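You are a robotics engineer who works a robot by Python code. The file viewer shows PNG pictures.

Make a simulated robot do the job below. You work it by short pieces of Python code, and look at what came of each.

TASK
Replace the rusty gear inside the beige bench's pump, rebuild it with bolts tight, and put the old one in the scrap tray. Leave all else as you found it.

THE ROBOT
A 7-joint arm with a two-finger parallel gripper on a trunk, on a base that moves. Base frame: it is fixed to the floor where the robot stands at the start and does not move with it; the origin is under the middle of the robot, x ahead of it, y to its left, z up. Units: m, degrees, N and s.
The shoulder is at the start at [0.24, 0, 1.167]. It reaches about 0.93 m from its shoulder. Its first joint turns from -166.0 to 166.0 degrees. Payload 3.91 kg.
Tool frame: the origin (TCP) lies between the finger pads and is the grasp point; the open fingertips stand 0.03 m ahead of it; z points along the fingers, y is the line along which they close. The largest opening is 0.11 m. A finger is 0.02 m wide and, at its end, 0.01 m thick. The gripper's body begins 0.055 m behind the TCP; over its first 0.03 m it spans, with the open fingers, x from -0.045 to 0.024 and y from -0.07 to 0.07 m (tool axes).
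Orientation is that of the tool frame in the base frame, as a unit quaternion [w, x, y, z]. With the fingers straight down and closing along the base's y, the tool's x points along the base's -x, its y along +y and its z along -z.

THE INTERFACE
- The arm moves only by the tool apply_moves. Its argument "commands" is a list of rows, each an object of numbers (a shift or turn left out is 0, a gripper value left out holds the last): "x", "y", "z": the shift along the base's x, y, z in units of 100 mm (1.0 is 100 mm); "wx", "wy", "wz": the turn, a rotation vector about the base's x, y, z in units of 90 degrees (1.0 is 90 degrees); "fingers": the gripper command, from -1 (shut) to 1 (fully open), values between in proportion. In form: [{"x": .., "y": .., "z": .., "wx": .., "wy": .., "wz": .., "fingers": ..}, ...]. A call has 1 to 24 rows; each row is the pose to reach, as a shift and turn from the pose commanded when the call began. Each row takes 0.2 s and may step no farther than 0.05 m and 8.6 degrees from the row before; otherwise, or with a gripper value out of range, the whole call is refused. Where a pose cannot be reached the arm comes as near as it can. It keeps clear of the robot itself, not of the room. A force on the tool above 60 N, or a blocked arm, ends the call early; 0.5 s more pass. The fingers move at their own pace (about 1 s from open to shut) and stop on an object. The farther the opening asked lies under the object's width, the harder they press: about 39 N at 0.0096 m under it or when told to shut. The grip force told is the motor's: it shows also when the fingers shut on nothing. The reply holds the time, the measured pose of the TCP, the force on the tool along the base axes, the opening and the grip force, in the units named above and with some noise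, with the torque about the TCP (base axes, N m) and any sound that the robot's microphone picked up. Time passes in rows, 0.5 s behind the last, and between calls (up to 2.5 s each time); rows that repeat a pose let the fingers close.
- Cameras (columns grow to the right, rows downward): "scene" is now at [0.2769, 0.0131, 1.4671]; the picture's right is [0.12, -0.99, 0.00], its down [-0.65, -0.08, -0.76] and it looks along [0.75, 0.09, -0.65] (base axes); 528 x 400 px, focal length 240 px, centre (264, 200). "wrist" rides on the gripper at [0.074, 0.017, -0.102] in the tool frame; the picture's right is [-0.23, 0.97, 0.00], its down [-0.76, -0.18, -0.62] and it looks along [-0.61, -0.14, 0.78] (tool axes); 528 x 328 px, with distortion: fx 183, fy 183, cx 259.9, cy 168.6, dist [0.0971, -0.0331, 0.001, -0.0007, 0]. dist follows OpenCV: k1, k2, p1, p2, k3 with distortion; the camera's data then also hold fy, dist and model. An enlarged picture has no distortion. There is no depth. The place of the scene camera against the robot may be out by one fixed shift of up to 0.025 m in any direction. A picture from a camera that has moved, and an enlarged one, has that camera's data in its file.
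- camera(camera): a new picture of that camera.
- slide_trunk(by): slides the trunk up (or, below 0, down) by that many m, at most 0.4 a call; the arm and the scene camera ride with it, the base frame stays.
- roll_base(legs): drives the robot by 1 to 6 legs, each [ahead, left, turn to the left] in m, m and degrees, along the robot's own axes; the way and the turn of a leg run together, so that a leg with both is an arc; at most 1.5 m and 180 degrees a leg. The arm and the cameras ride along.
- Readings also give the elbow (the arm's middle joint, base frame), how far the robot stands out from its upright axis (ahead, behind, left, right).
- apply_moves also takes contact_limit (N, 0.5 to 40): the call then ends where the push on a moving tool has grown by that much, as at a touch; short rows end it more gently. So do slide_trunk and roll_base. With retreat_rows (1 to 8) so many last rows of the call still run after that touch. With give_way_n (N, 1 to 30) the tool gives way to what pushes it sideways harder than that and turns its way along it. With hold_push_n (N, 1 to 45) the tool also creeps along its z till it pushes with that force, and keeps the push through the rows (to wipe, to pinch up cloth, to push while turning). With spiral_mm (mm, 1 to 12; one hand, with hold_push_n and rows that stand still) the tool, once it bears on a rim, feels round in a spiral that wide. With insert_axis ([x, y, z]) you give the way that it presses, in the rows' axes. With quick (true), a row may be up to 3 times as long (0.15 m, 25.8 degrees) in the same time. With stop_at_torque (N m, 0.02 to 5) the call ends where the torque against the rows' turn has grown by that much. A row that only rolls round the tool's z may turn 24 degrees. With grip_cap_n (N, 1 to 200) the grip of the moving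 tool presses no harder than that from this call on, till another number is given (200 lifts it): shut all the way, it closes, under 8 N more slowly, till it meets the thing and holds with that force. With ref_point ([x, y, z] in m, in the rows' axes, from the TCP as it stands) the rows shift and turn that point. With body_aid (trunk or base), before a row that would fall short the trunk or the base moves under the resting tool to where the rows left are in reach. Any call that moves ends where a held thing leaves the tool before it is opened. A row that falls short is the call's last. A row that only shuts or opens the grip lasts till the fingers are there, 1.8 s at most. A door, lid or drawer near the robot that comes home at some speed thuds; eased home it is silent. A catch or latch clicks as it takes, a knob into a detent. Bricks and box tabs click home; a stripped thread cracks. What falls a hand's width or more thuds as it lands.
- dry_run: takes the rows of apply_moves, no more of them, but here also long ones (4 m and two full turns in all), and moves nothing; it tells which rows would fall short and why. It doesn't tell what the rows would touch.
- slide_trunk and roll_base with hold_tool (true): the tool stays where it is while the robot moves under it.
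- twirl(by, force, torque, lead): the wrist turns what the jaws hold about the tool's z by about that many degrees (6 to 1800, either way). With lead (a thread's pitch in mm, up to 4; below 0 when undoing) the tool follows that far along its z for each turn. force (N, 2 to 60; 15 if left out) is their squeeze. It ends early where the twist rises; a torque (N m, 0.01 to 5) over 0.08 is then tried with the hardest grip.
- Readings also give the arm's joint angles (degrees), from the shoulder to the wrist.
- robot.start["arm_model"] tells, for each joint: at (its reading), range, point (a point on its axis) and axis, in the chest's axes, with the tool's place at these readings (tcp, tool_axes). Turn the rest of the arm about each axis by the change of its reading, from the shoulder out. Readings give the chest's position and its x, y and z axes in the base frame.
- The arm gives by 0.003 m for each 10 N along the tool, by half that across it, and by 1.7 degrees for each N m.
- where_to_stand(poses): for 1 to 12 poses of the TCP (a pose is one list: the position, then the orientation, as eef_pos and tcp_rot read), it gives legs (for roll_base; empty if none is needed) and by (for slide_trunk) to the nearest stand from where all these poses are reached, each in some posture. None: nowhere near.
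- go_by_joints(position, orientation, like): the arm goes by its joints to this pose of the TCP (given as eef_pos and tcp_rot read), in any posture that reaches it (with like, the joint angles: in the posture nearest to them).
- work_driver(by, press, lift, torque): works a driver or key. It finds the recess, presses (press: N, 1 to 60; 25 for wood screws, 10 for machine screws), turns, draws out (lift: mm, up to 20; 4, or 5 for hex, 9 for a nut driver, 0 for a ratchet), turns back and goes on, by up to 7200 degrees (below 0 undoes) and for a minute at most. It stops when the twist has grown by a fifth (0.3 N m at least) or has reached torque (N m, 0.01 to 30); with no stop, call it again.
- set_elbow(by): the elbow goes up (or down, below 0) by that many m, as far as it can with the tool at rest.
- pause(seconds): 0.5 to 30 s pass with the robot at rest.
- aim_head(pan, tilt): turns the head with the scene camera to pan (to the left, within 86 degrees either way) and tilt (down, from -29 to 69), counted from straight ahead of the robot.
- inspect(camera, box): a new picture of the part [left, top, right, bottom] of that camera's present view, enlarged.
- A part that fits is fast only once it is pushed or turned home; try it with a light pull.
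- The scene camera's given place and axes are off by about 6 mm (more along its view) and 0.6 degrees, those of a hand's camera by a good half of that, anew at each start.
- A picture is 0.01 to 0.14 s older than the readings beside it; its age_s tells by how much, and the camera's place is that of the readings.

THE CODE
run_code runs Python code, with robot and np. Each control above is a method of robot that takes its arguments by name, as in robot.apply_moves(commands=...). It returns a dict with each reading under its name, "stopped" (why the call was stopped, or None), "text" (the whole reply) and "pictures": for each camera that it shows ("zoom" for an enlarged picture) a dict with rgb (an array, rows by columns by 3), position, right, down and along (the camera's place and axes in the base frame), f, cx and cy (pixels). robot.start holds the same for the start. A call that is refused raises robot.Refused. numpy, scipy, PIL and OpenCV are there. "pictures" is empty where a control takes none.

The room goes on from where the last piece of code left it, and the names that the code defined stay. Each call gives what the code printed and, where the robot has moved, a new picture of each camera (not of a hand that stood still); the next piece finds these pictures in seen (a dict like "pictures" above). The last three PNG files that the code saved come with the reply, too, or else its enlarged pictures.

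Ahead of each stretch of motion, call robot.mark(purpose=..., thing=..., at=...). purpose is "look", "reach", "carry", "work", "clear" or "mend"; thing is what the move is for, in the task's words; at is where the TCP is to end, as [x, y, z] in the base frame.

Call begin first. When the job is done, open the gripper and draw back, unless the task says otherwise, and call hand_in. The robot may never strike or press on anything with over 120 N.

Request:
begin()

```text
The code runs in /workdir/runs/start0.
clock: 0.0
eef_pos: [0.5746, 0.2481, 1.14]
tcp_rot: [0.001, 0.0, 1.0, 0.0]
force: [0.4, -0.4, 0.0]
ft_torque: [-0.01, -0.03, -0.01]
finger_gap: 0.1101
finger_force: 0.1
joint angles: [-98.1, 110.2, 75.0, 113.7, -114.5, -94.9, -19.3]
elbow: [0.2267, 0.3377, 1.2999]
trunk travel left (down, up): [-0.682, 0.0]
robot x, y, heading: [-0.0015, 0.0003, 0.3]
stands out: [0.621, 0.34, 0.409, 0.34]
chest position: [0.1394, -0.0006, 1.1683]
chest axes: [[1.0, 0.0, 0.0], [0.0, 1.0, 0.0], [0.0, 0.0, 1.0]]
head pan, tilt: [7.0, 40.9]
at 0 s; pictures: scene, wrist
```

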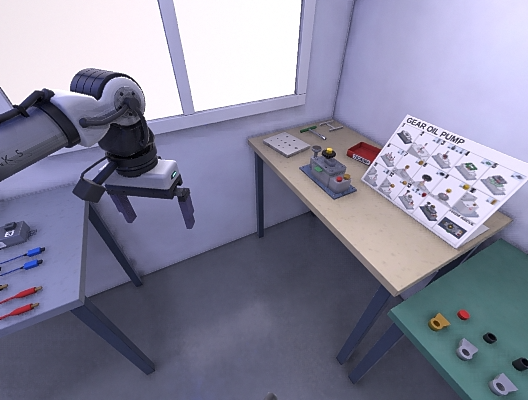

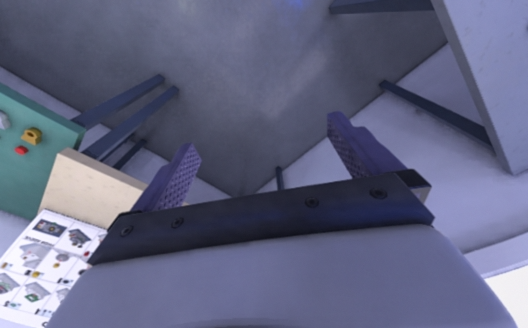

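```python
from PIL import Image
import json
print(robot.start.keys())
print(robot.start['arm_model'])
r=robot.inspect(camera='scene',box=[360,105,528,255])
Image.fromarray(r['pictures']['zoom']['rgb']).save('a.png')
print({k:v for k,v in r['pictures']['zoom'].items() if k!='rgb'}, r['pictures']['zoom']['rgb'].shape)
r=robot.inspect(camera='scene',box=[255,110,385,210])
Image.fromarray(r['pictures']['zoom']['rgb']).save('b.png')
```

```text
dict_keys(['stopped', 'text', 'clock', 'eef_pos', 'tcp_rot', 'force', 'ft_torque', 'finger_gap', 'finger_force', 'joint angles', 'elbow', 'trunk travel left (down, up)', 'robot x, y, heading', 'stands out', 'chest position', 'chest axes', 'head pan, tilt', 'pictures', 'arm_model'])
{'at': [-98.12, 110.16, 74.96, 113.66, -114.51, -94.86, -19.28], 'range': [[-164.0, 164.0], [-66.0, 124.0], [-147.0, 147.0], [2.0, 147.0], [-164.0, 164.0], [-115.0, 115.0], [-172.0, 172.0]], 'point': [[0.1, 0.0, 0.1], [0.1, 0.0, 0.0], [0.0857, 0.1004, 0.0372], [0.0864, 0.3362, 0.1327], [0.2042, 0.329, 0.157], [0.4345, 0.2485, 0.1778], [0.4345, 0.2485, 0.1078]], 'axis': [[0.0, 0.0, -1.0], [0.99, 0.1412, 0.0], [-0.1326, 0.9293, 0.3446], [0.2098, 0.3661, -0.9066], [0.9405, -0.329, 0.0848], [-0.3302, -0.9439, -0.0001], [0.0001, 0.0001, -1.0]], 'slides': [False, False, False, False, False, False, False], 'tcp': [0.4345, 0.2485, -0.0272], 'tool_axes': [[-1.0, 0.0, -0.0001], [0.0, 1.0, 0.0001], [0.0001, 0.0001, -1.0]]}
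{'position': array([0.2769, 0.0131, 1.4671]), 'right': array([ 0.1213, -0.9926,  0.    ]), 'down': array([-0.65  , -0.0795, -0.7558]), 'along': array([ 0.7502,  0.0917, -0.6548]), 'f': 641.3, 'cx': -176.0, 'cy': 253.3, 'age_s': 0.029} (400, 528, 3)
at 0 s; pictures: a.png, b.png
```

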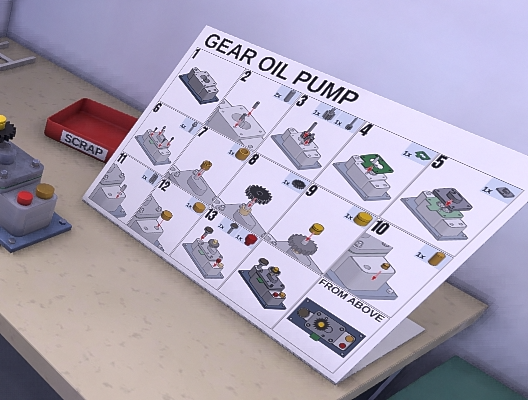

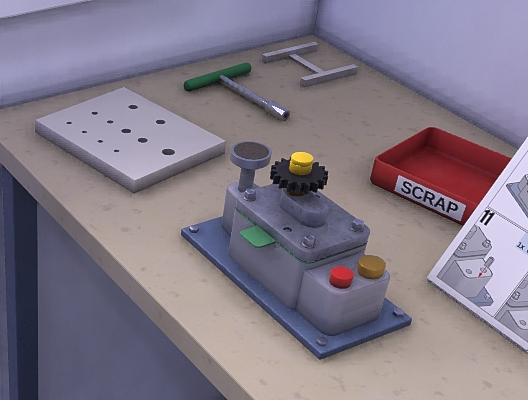

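```python
def zoom(box,name,cam='scene',scale=2):
    r=robot.inspect(camera=cam,box=box)
    p=r['pictures']['zoom']
    im=Image.fromarray(p['rgb'])
    if scale!=1: im=im.resize((int(im.width*scale),int(im.height*scale)),Image.LANCZOS)
    im.save(name)
    return p
p=zoom([385,118,473,184],'a.png')
p=zoom([440,140,528,206],'b.png')
p=zoom([360,150,448,216],'c.png')
```

```text
at 0 s; pictures: a.png, b.png, c.png
```

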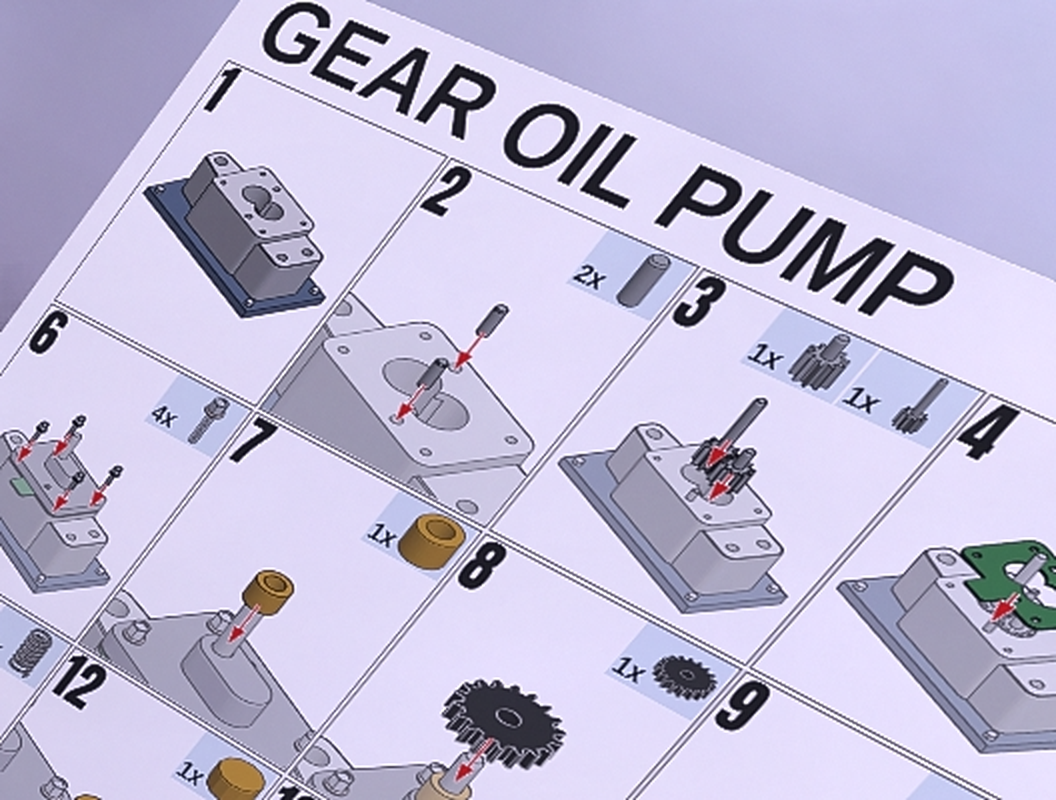

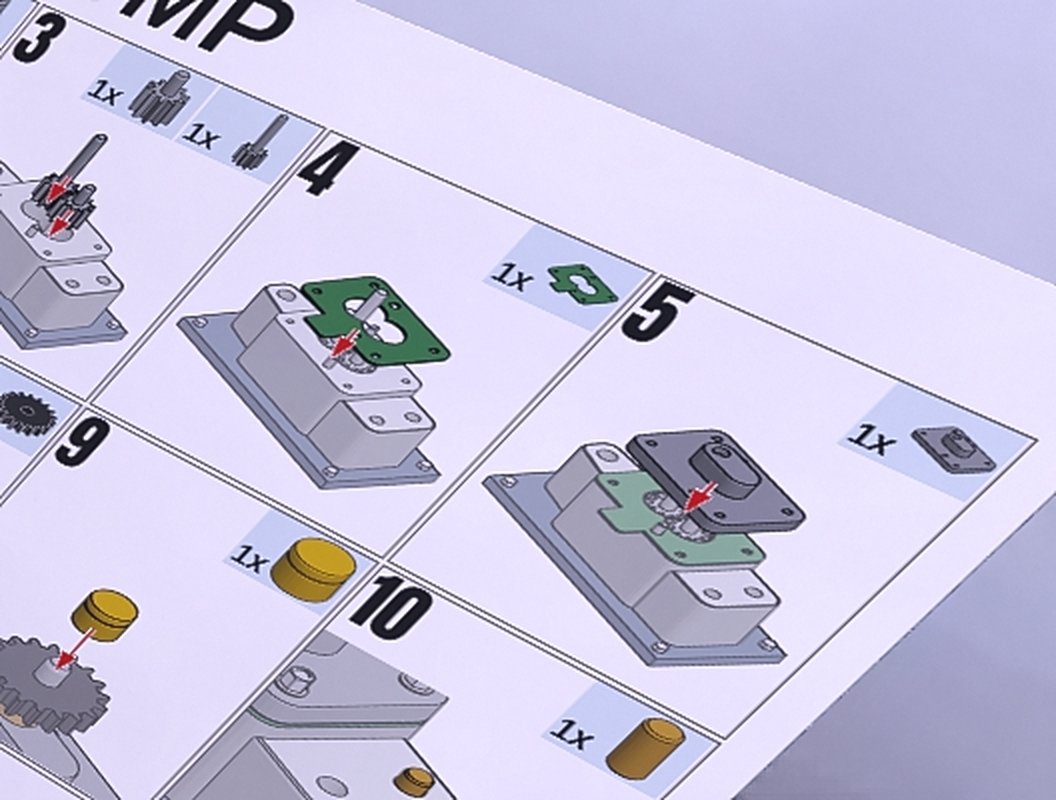

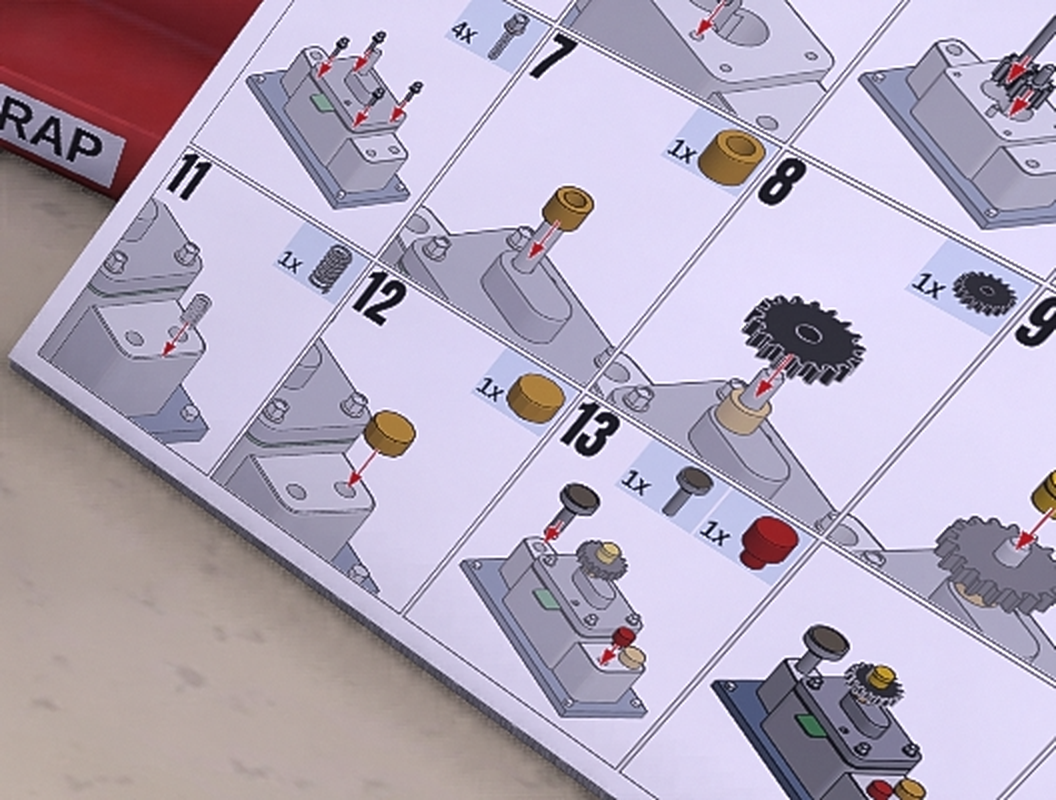

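```python
p=zoom([410,184,498,250],'a.png')
p=zoom([258,112,346,178],'b.png')
p=zoom([295,135,383,201],'c.png')
```

```text
at 0 s; pictures: a.png, b.png, c.png
```

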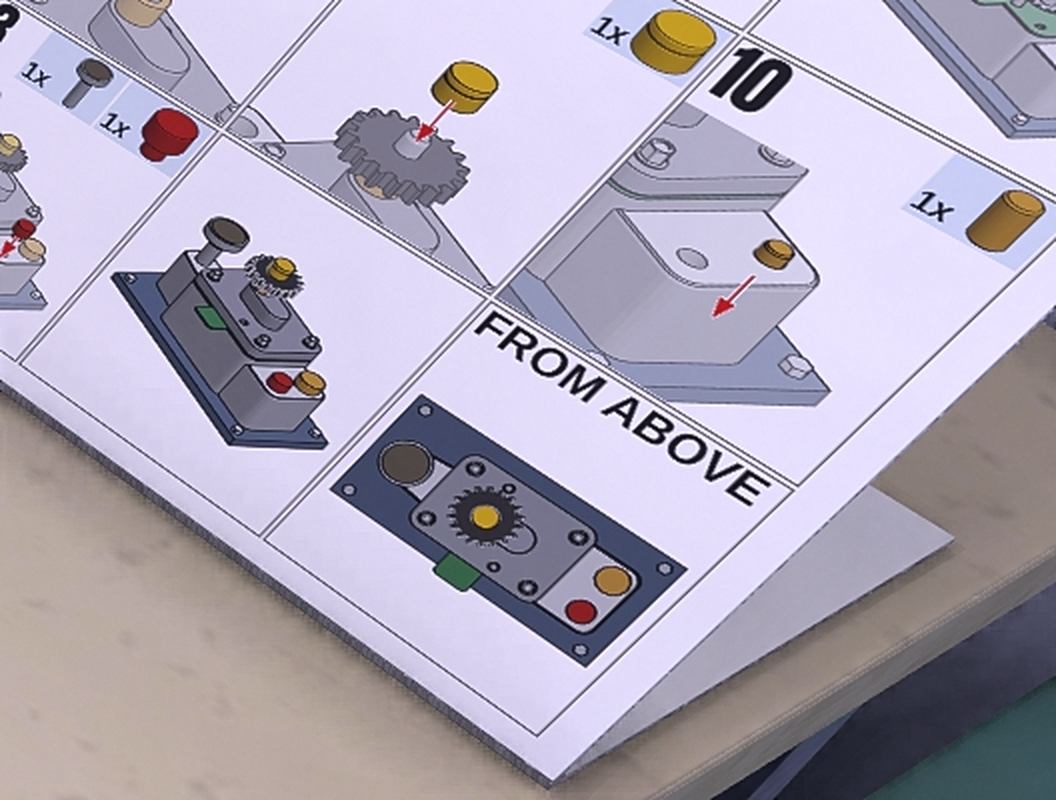

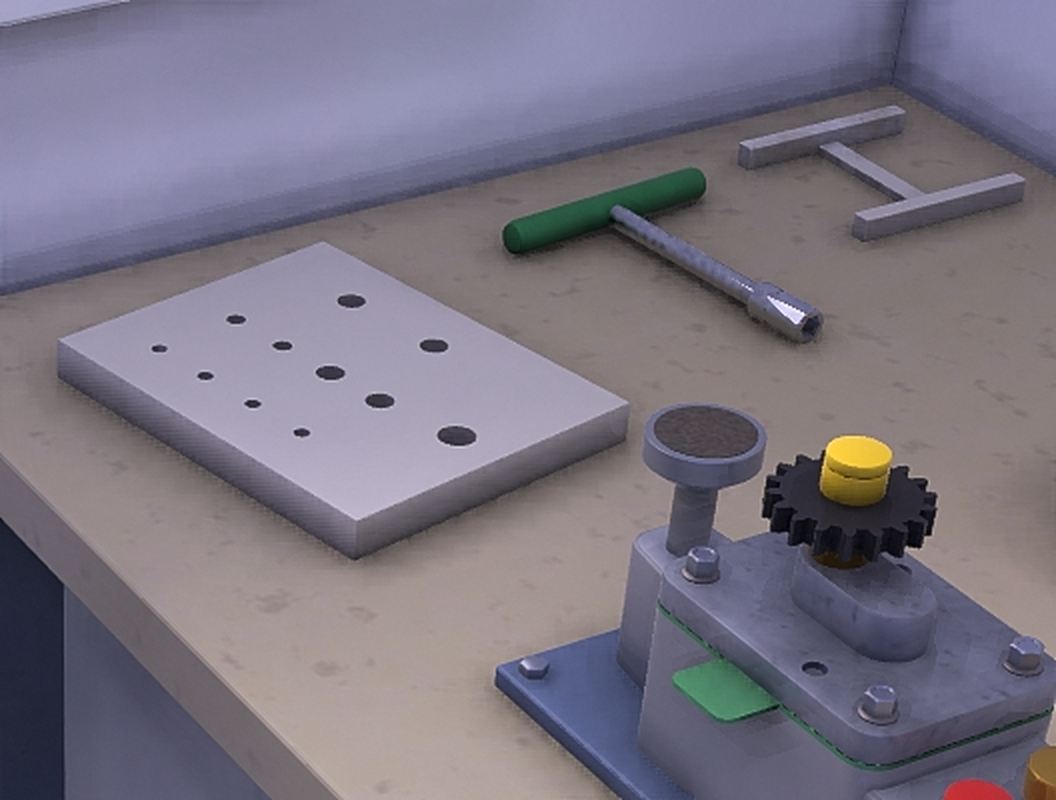

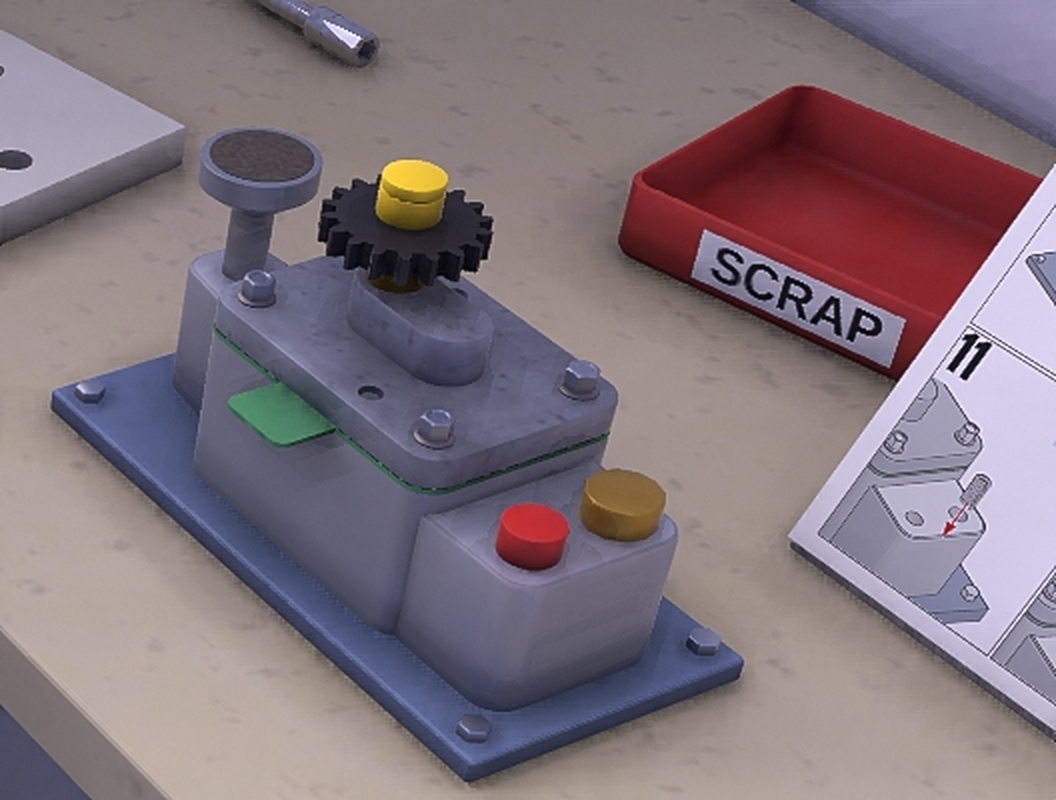

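```python
p=zoom([380,240,528,400],'a.png')
p=zoom([0,180,150,340],'b.png')
Image.fromarray(robot.camera(camera='scene')['pictures']['scene']['rgb']).resize((1584,1200),Image.LANCZOS).save('c.png')
```

```text
at 0 s; pictures: a.png, b.png, c.png
```

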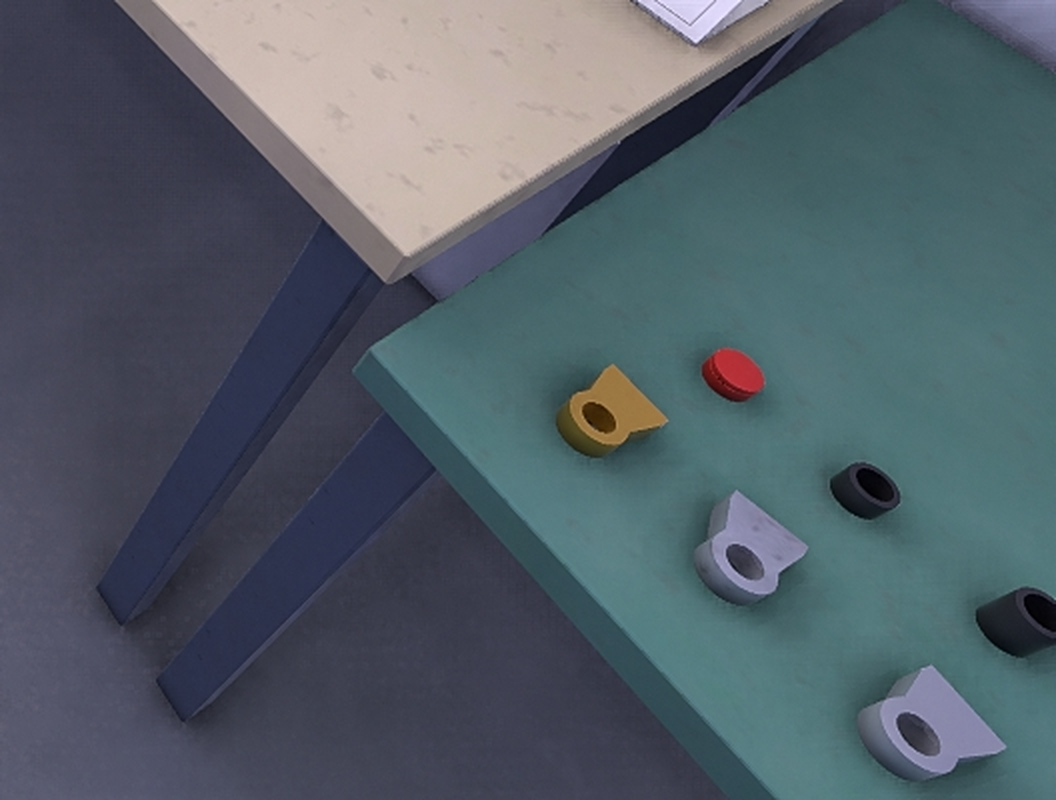

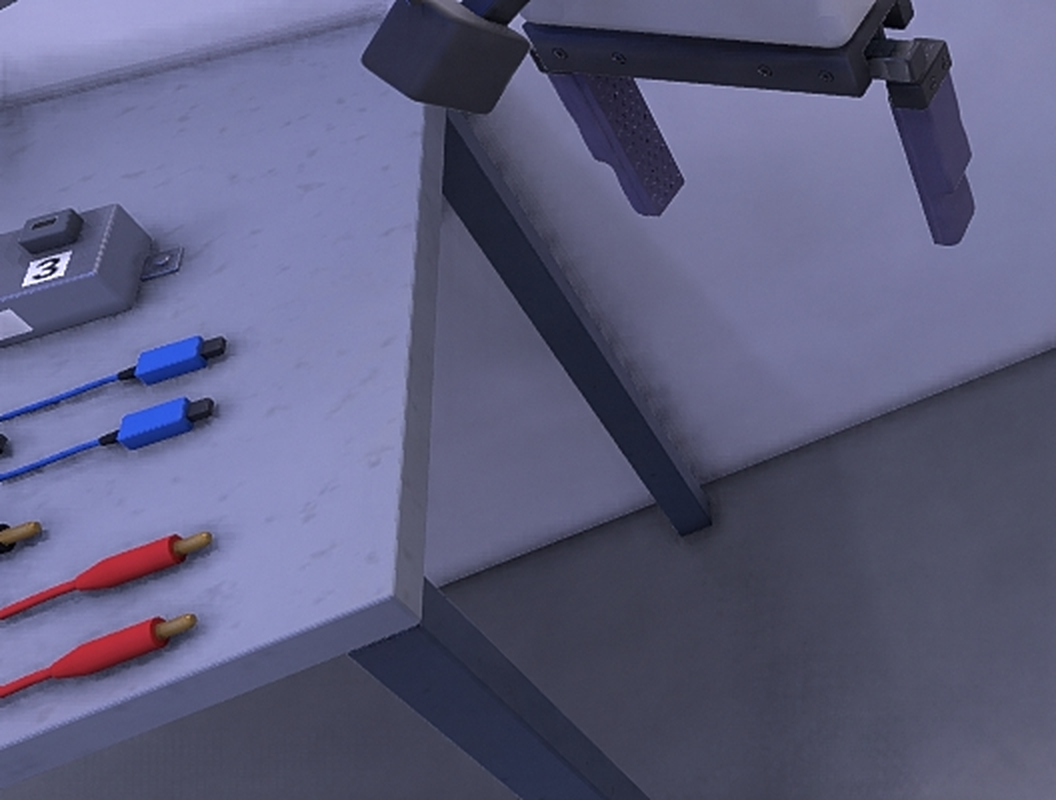

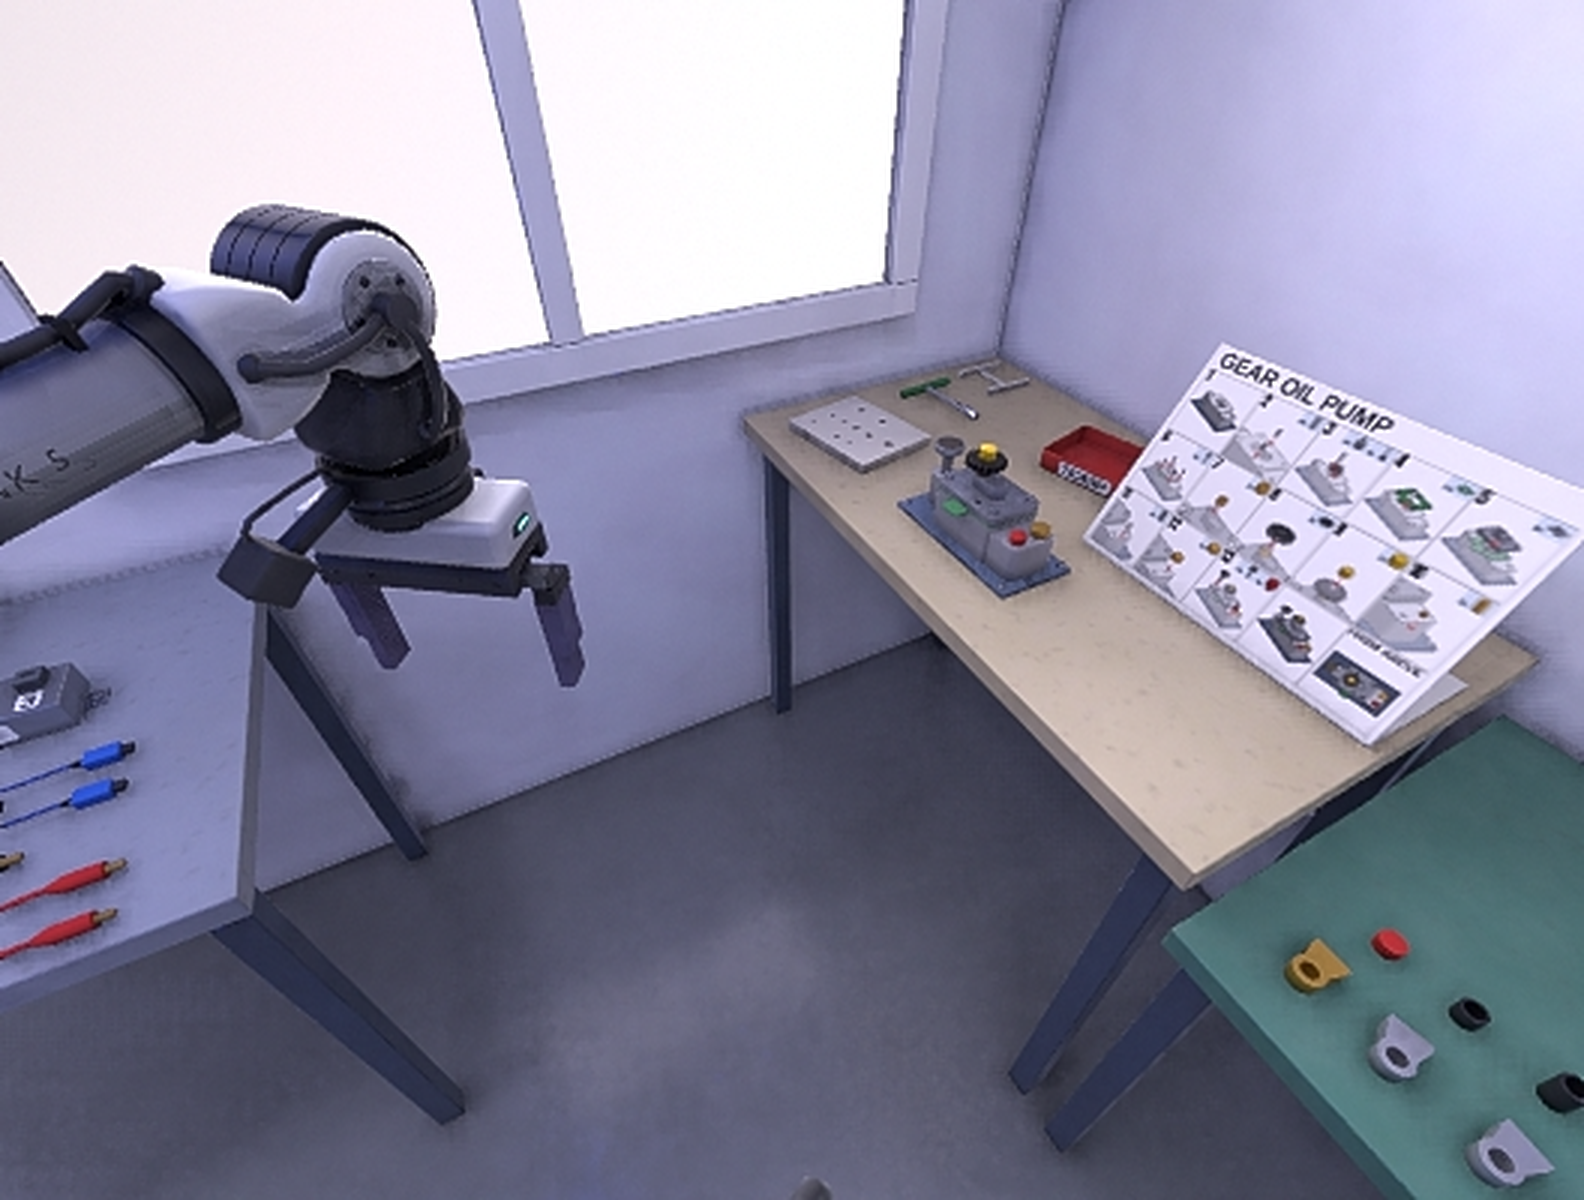

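```python
S0=robot.camera(camera='scene')['pictures']['scene']
def ray(p,u,v):
    d=np.array(p['along'])+np.array(p['right'])*(u-p['cx'])/p['f']+np.array(p['down'])*(v-p['cy'])/p['f']
    return np.array(p['position'],float),d/np.linalg.norm(d)
def onz(p,u,v,z):
    o,d=ray(p,u,v); return o+d*(z-o[2])/d[2]
def proj(p,X):
    X=np.array(X,float)-np.array(p['position'])
    z=X@np.array(p['along'])
    return np.stack([p['cx']+p['f']*(X@np.array(p['right']))/z,p['cy']+p['f']*(X@np.array(p['down']))/z],-1)
np.set_printoptions(precision=4,suppress=True,linewidth=150)
for n,(u,v) in dict(legFL=(782,712),legFR=(1022,1092),greenleg=(1058,1150),greyleg=(447,1123),greyleg2=(412,858),wall1=(425,828),wall2=(930,635)).items():
    print(n,onz(S0,u/3,v/3,0))
for z in (0.7,0.75,0.8,0.85,0.9):
    print(z,[onz(S0,u/3,v/3,z)[:2] for u,v in [(742,412),(1193,872),(1538,657),(998,358),(1170,930),(240,900),(255,603),(1003,597),(897,503)]])
```

```text
legFL [1.5074 0.19   0.    ]
legFR [ 0.7102 -0.3366  0.    ]
greenleg [ 0.6338 -0.386   0.    ]
greyleg [ 0.5465  0.6337 -0.    ]
greyleg2 [0.9967 0.9425 0.    ]
wall1 [1.07   0.9513 0.    ]
wall2 [ 1.8509 -0.2033  0.    ]
0.7 [array([1.8035, 0.3167]), array([ 0.7443, -0.3868]), array([ 1.1618, -0.997 ]), array([ 2.1939, -0.3024]), array([ 0.6729, -0.3432]), array([0.5833, 0.6607]), array([1.0432, 0.981 ]), array([ 1.2049, -0.2203]), array([ 1.4629, -0.0452])]
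0.75 [array([1.704 , 0.2969]), array([ 0.7138, -0.3608]), array([ 1.1042, -0.9312]), array([ 2.069 , -0.2818]), array([ 0.6471, -0.32  ]), array([0.5634, 0.6185]), array([0.9932, 0.9179]), array([ 1.1444, -0.2051]), array([ 1.3856, -0.0414])]
0.8 [array([1.6045, 0.2771]), array([ 0.6834, -0.3347]), array([ 1.0465, -0.8654]), array([ 1.944 , -0.2613]), array([ 0.6213, -0.2967]), array([0.5434, 0.5762]), array([0.9433, 0.8548]), array([ 1.084 , -0.1898]), array([ 1.3082, -0.0376])]
0.85 [array([1.505 , 0.2573]), array([ 0.6529, -0.3086]), array([ 0.9888, -0.7995]), array([ 1.8191, -0.2407]), array([ 0.5954, -0.2735]), array([0.5234, 0.534 ]), array([0.8933, 0.7917]), array([ 1.0235, -0.1746]), array([ 1.2309, -0.0338])]
0.9 [array([1.4054, 0.2375]), array([ 0.6224, -0.2826]), array([ 0.9311, -0.7337]), array([ 1.6941, -0.2201]), array([ 0.5696, -0.2503]), array([0.5034, 0.4918]), array([0.8434, 0.7286]), array([ 0.963 , -0.1594]), array([ 1.1536, -0.03  ])]
at 0 s; pictures: none, as the robot has not moved
```

```python
robot.mark(purpose='look',thing='new gear',at=[0.5746,0.2481,1.14])
r=robot.aim_head(pan=-60,tilt=35)
print(r['text'])
S1=r['pictures']['scene']
Image.fromarray(S1['rgb']).resize((1584,1200),Image.LANCZOS).save('c.png')
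```

```text
clock: 1.8
eef_pos: [0.5746, 0.2481, 1.14]
tcp_rot: [0.001, 0.0, 1.0, 0.0]
force: [-0.2, -0.1, 0.7]
ft_torque: [-0.01, 0.01, -0.01]
finger_gap: 0.1101
finger_force: 0.1
joint angles: [-98.1, 110.2, 75.0, 113.7, -114.5, -94.9, -19.3]
elbow: [0.2267, 0.3377, 1.2999]
trunk travel left (down, up): [-0.682, 0.0]
robot x, y, heading: [-0.0015, 0.0003, 0.3]
stands out: [0.621, 0.34, 0.409, 0.34]
chest position: [0.1394, -0.0006, 1.1683]
chest axes: [[1.0, 0.0, 0.0], [0.0, 1.0, 0.0], [0.0, 0.0, 1.0]]
head pan, tilt: [-59.9, 35.0]
Traceback (most recent call last):
  File "code6", line 5, in <module>
    S1=r['pictures']['scene']
       ~~~~~~~~~~~~~^^^^^^^^^
KeyError: 'scene'
at 2 s; pictures: scene, wrist
```

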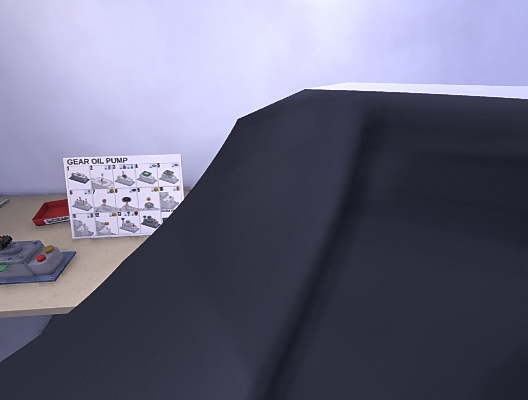

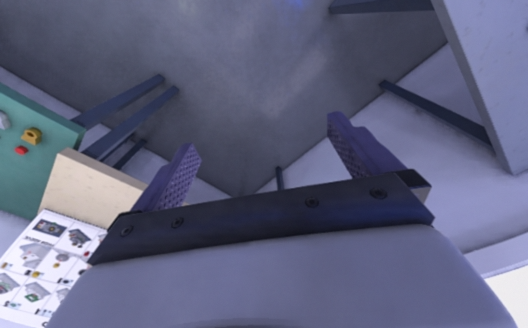

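```python
S1=seen['scene']
print({k:v for k,v in S1.items() if k!='rgb'})
p=zoom([0,140,190,330],'a.png')
W0=seen['wrist']
print({k:v for k,v in W0.items() if k!='rgb'})
p=zoom([0,70,180,328],'b.png',cam='wrist')
```

```text
{'position': array([ 0.2268, -0.0981,  1.4786]), 'right': array([-0.8654, -0.5012,  0.    ]), 'down': array([-0.2871,  0.4958, -0.8196]), 'along': array([ 0.4108, -0.7093, -0.5729]), 'f': 240.5, 'cx': 264.0, 'cy': 200.0, 'age_s': 0.049}
{'position': array([0.5006, 0.2665, 1.2424]), 'right': array([0.2279, 0.9736, 0.0007]), 'down': array([ 0.7607, -0.1785,  0.624 ]), 'along': array([ 0.6077, -0.1416, -0.7814]), 'f': 183.0, 'cx': 259.9, 'cy': 168.6, 'fy': 183.0, 'dist': array([ 0.0971, -0.0331,  0.001 , -0.0007,  0.    ]), 'model': 'radial', 'age_s': 0.039}
at 2 s; pictures: a.png, b.png
```

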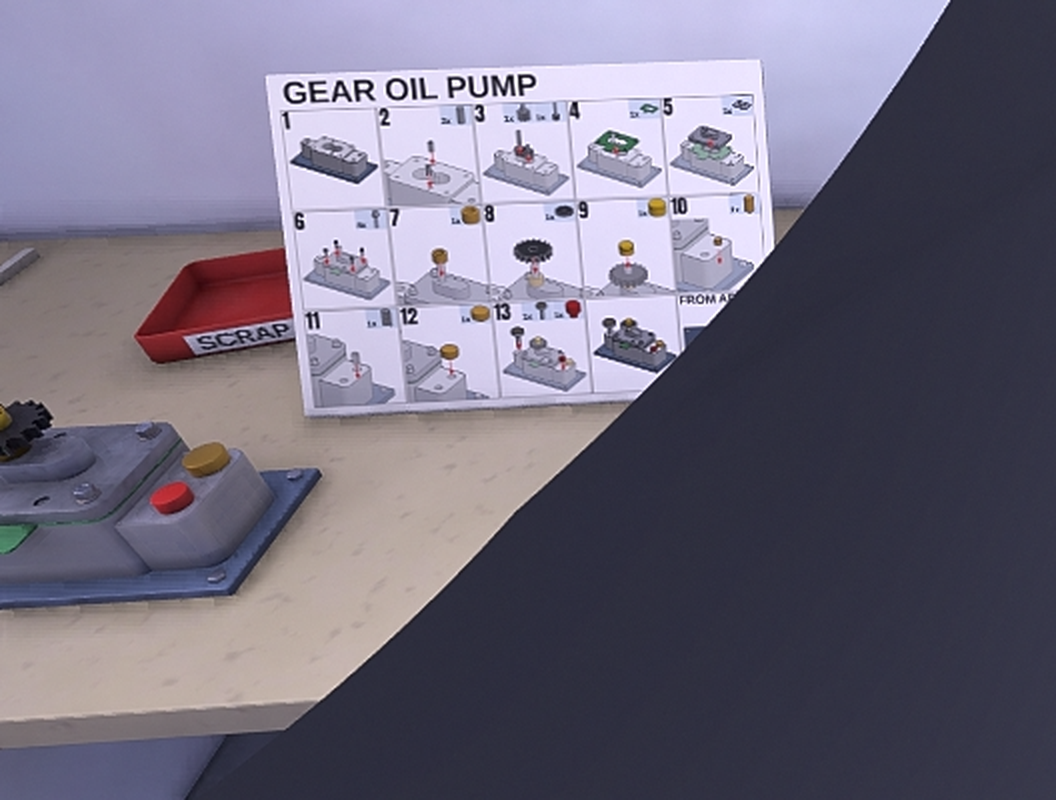

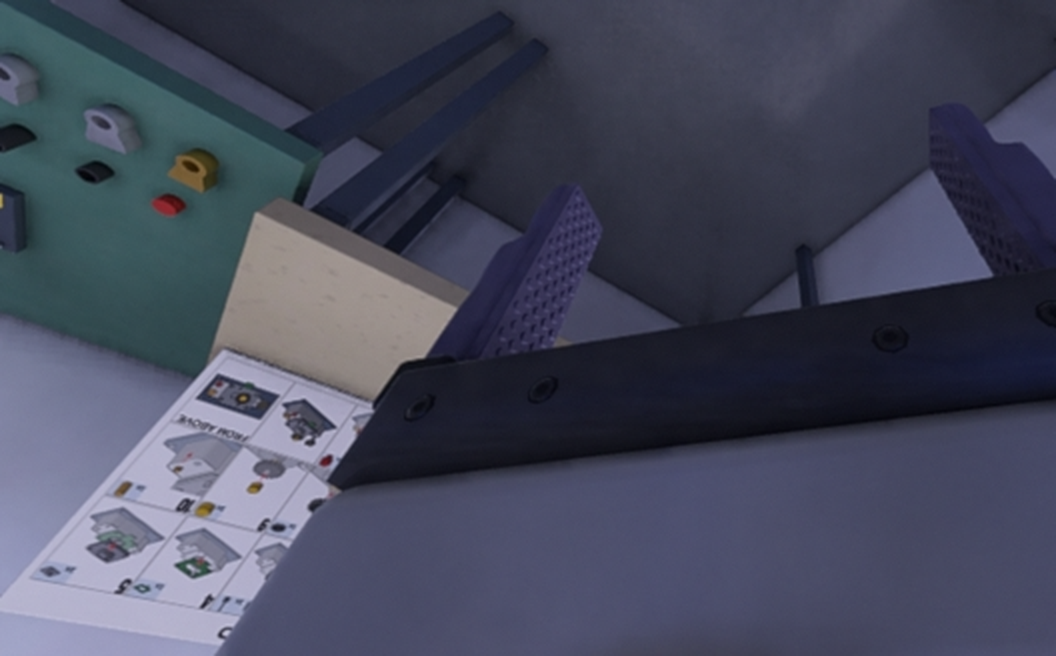

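```python
O=np.array([0.653,-0.309]); a=np.radians(33.8); U=np.array([np.cos(a),np.sin(a)]); N=np.array([np.sin(a),-np.cos(a)])
def bn(X): X=np.array(X)[:2]-O; return np.array([X@U,X@N])
pts=dict(plate1=(790,422,.868),plate2=(857,397,.868),plate3=(930,437,.868),plate4=(862,462,.868),h1=(901,394,.858),h2=(950,381,.858),sock=(976,416,.858),H1=(959,374,.858),H2=(1029,381,.858),tray1=(1041,462,.85),tray2=(1085,427,.88),b1=(1085,541,.85),b2=(1370,744,.85),p1=(897,503,.855),p2=(1003,597,.85),p3=(1070,570,.855),corner=(998,358,.85))
for k,(u,v,z) in pts.items(): print(k,bn(onz(S0,u/3,v/3,z)))
for X in ([1.07,0.9513],[1.8509,-0.2033],[0.5465,0.6337],[0.9967,0.9425],[0,0]): print(bn(X))
print(robot.dry_run(commands=[dict(x=0.5,y=-2,z=-1)])['text'])
```

```text
plate1 [0.9154 0.0496]
plate2 [0.9481 0.2069]
plate3 [0.7579 0.2392]
plate4 [0.7383 0.0917]
h1 [0.9392 0.3005]
h2 [0.9448 0.4198]
sock [0.8004 0.3721]
H1 [0.9637 0.4559]
H2 [0.874  0.5597]
tray1 [0.6291 0.3765]
tray2 [0.6492 0.4831]
b1 [0.4275 0.2804]
b2 [0.0169 0.2868]
p1 [0.6271 0.0882]
p2 [0.3826 0.0944]
p3 [0.382  0.2077]
corner [1.007  0.5919]
[ 1.0476 -0.8153]
[1.0542 0.5786]
[ 0.4359 -0.8426]
[ 0.9818 -0.8488]
[-0.3707 -0.62  ]
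every row is in reach
at 2 s; pictures: scene, wrist
```

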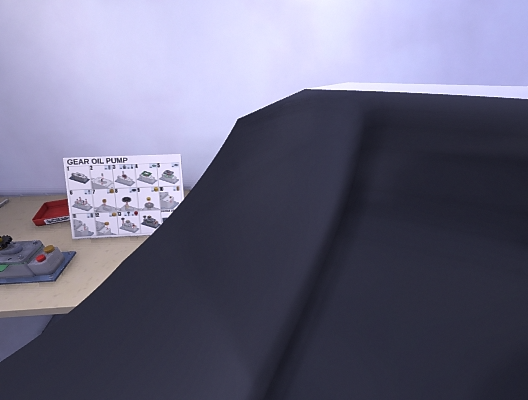

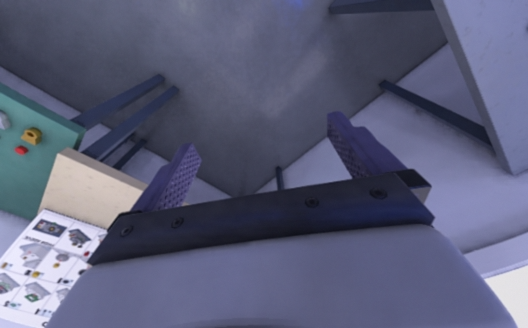

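```python
def rot2(t): return np.array([[np.cos(t),-np.sin(t)],[np.sin(t),np.cos(t)]])
def bw(u,n): return O+U*u+N*n
h0=np.radians(0.3); h1=np.radians(-56.2); dth=h1-h0
P1=bw(-0.02,-0.46); P2=bw(0.54,-0.42)
d=rot2(-h0)@(P1-np.array([-0.0015,0.0003]))
V=np.array([[np.sin(dth),-(1-np.cos(dth))],[1-np.cos(dth),np.sin(dth)]])/dth
l1=np.linalg.solve(V,d); l2=rot2(-h1)@(P2-P1)
legs=[[float(l1[0]),float(l1[1]),float(np.degrees(dth))],[float(l2[0]),float(l2[1]),0.0]]
print(legs,P1,P2)
tcp_end=P2+rot2(h1)@np.array([0.576,0.245])
robot.mark(purpose='reach',thing="beige bench's pump",at=[float(tcp_end[0]),float(tcp_end[1]),1.14])
robot.aim_head(pan=0,tilt=52)
r=robot.roll_base(legs=legs)
print(r['text'])
```

```text
[[0.3213115075836955, 0.2433941375006633, -56.5], [0.040000000000000105, 0.56, 0.0]] [0.3805 0.0621] [0.8681 0.3404]
clock: 10.8
eef_pos: [1.3944, -0.0021, 1.14]
tcp_rot: [-0.001, 0.472, 0.882, -0.001]
force: [0.7, 0.1, 0.3]
ft_torque: [-0.01, 0.06, -0.02]
finger_gap: 0.1101
finger_force: 0.0
joint angles: [-98.1, 110.2, 75.0, 113.6, -114.5, -94.9, -19.3]
elbow: [1.2785, 0.3324, 1.3011]
trunk travel left (down, up): [-0.682, 0.0]
robot x, y, heading: [0.8691, 0.3346, -56.6]
stands out: [0.621, 0.34, 0.41, 0.34]
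chest position: [0.9464, 0.2197, 1.1664]
chest axes: [[0.5544, -0.8323, -0.0004], [0.8323, 0.5544, -0.0009], [0.001, 0.0001, 1.0]]
head pan, tilt: [-0.1, 52.0]
at 11 s; pictures: scene, wrist
```

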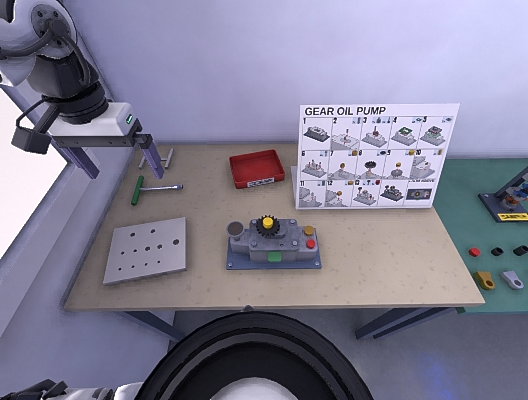

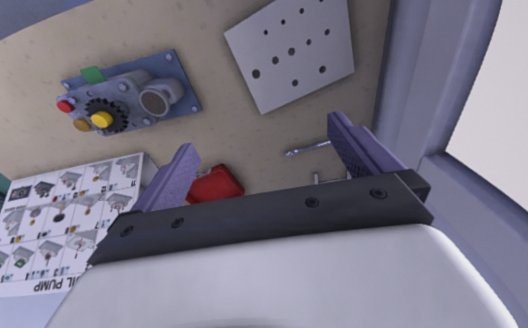

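```python
S2=seen['scene']; W2=seen['wrist']
print({k:v for k,v in S2.items() if k!='rgb'})
Z2a=zoom([220,195,330,278],'a.png')
Z2b=zoom([215,120,335,211],'b.png')
Z2c=zoom([420,130,528,310],'c.png')
```

```text
{'position': array([1.0156, 0.1172, 1.4475]), 'right': array([-0.833 , -0.5533,  0.0009]), 'down': array([-0.4365,  0.6561, -0.6156]), 'along': array([ 0.3401, -0.5132, -0.788 ]), 'f': 240.5, 'cx': 264.0, 'cy': 200.0, 'age_s': 0.021}
at 11 s; pictures: a.png, b.png, c.png
```

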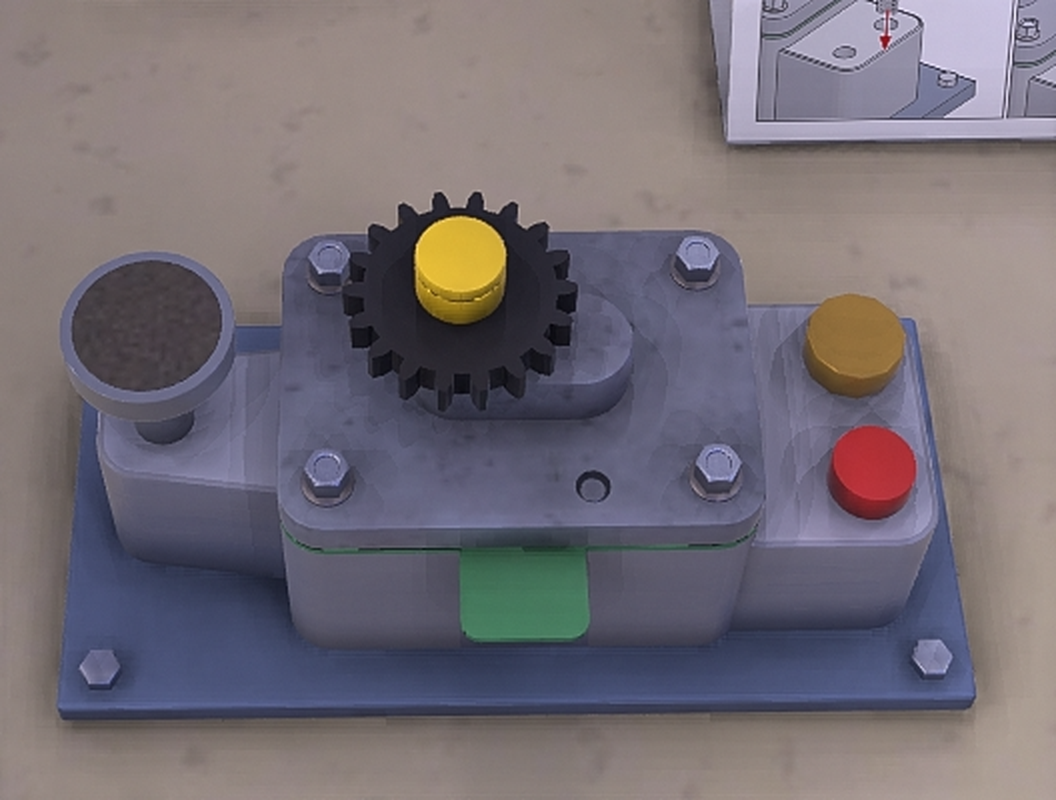

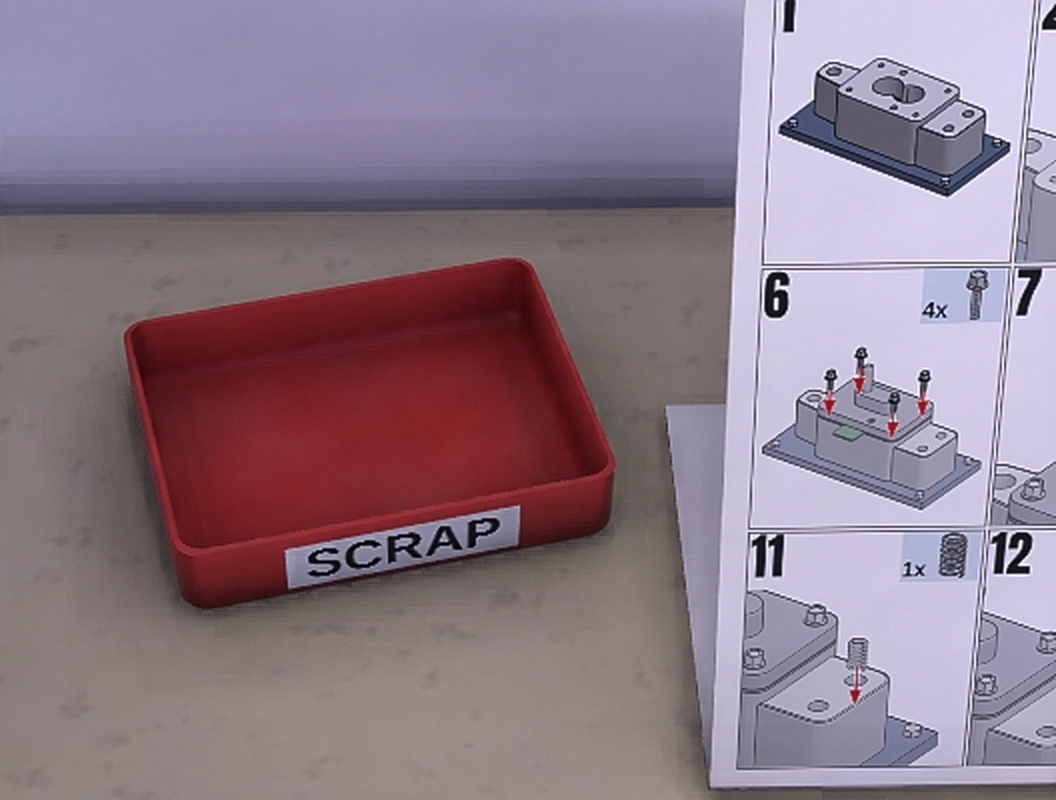

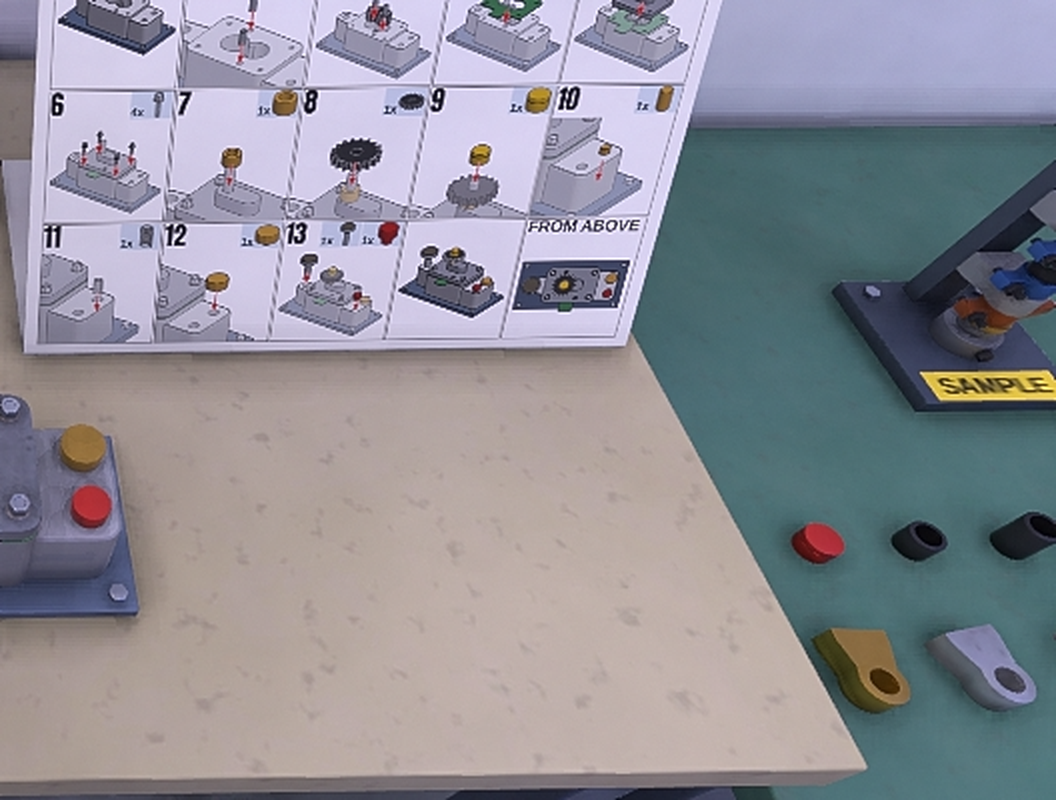

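```python
Z2d=zoom([90,205,200,290],'a.png')
Z2e=zoom([110,140,200,210],'b.png')
Z2f=zoom([60,290,500,400],'c.png')
```

```text
at 11 s; pictures: a.png, b.png, c.png
```

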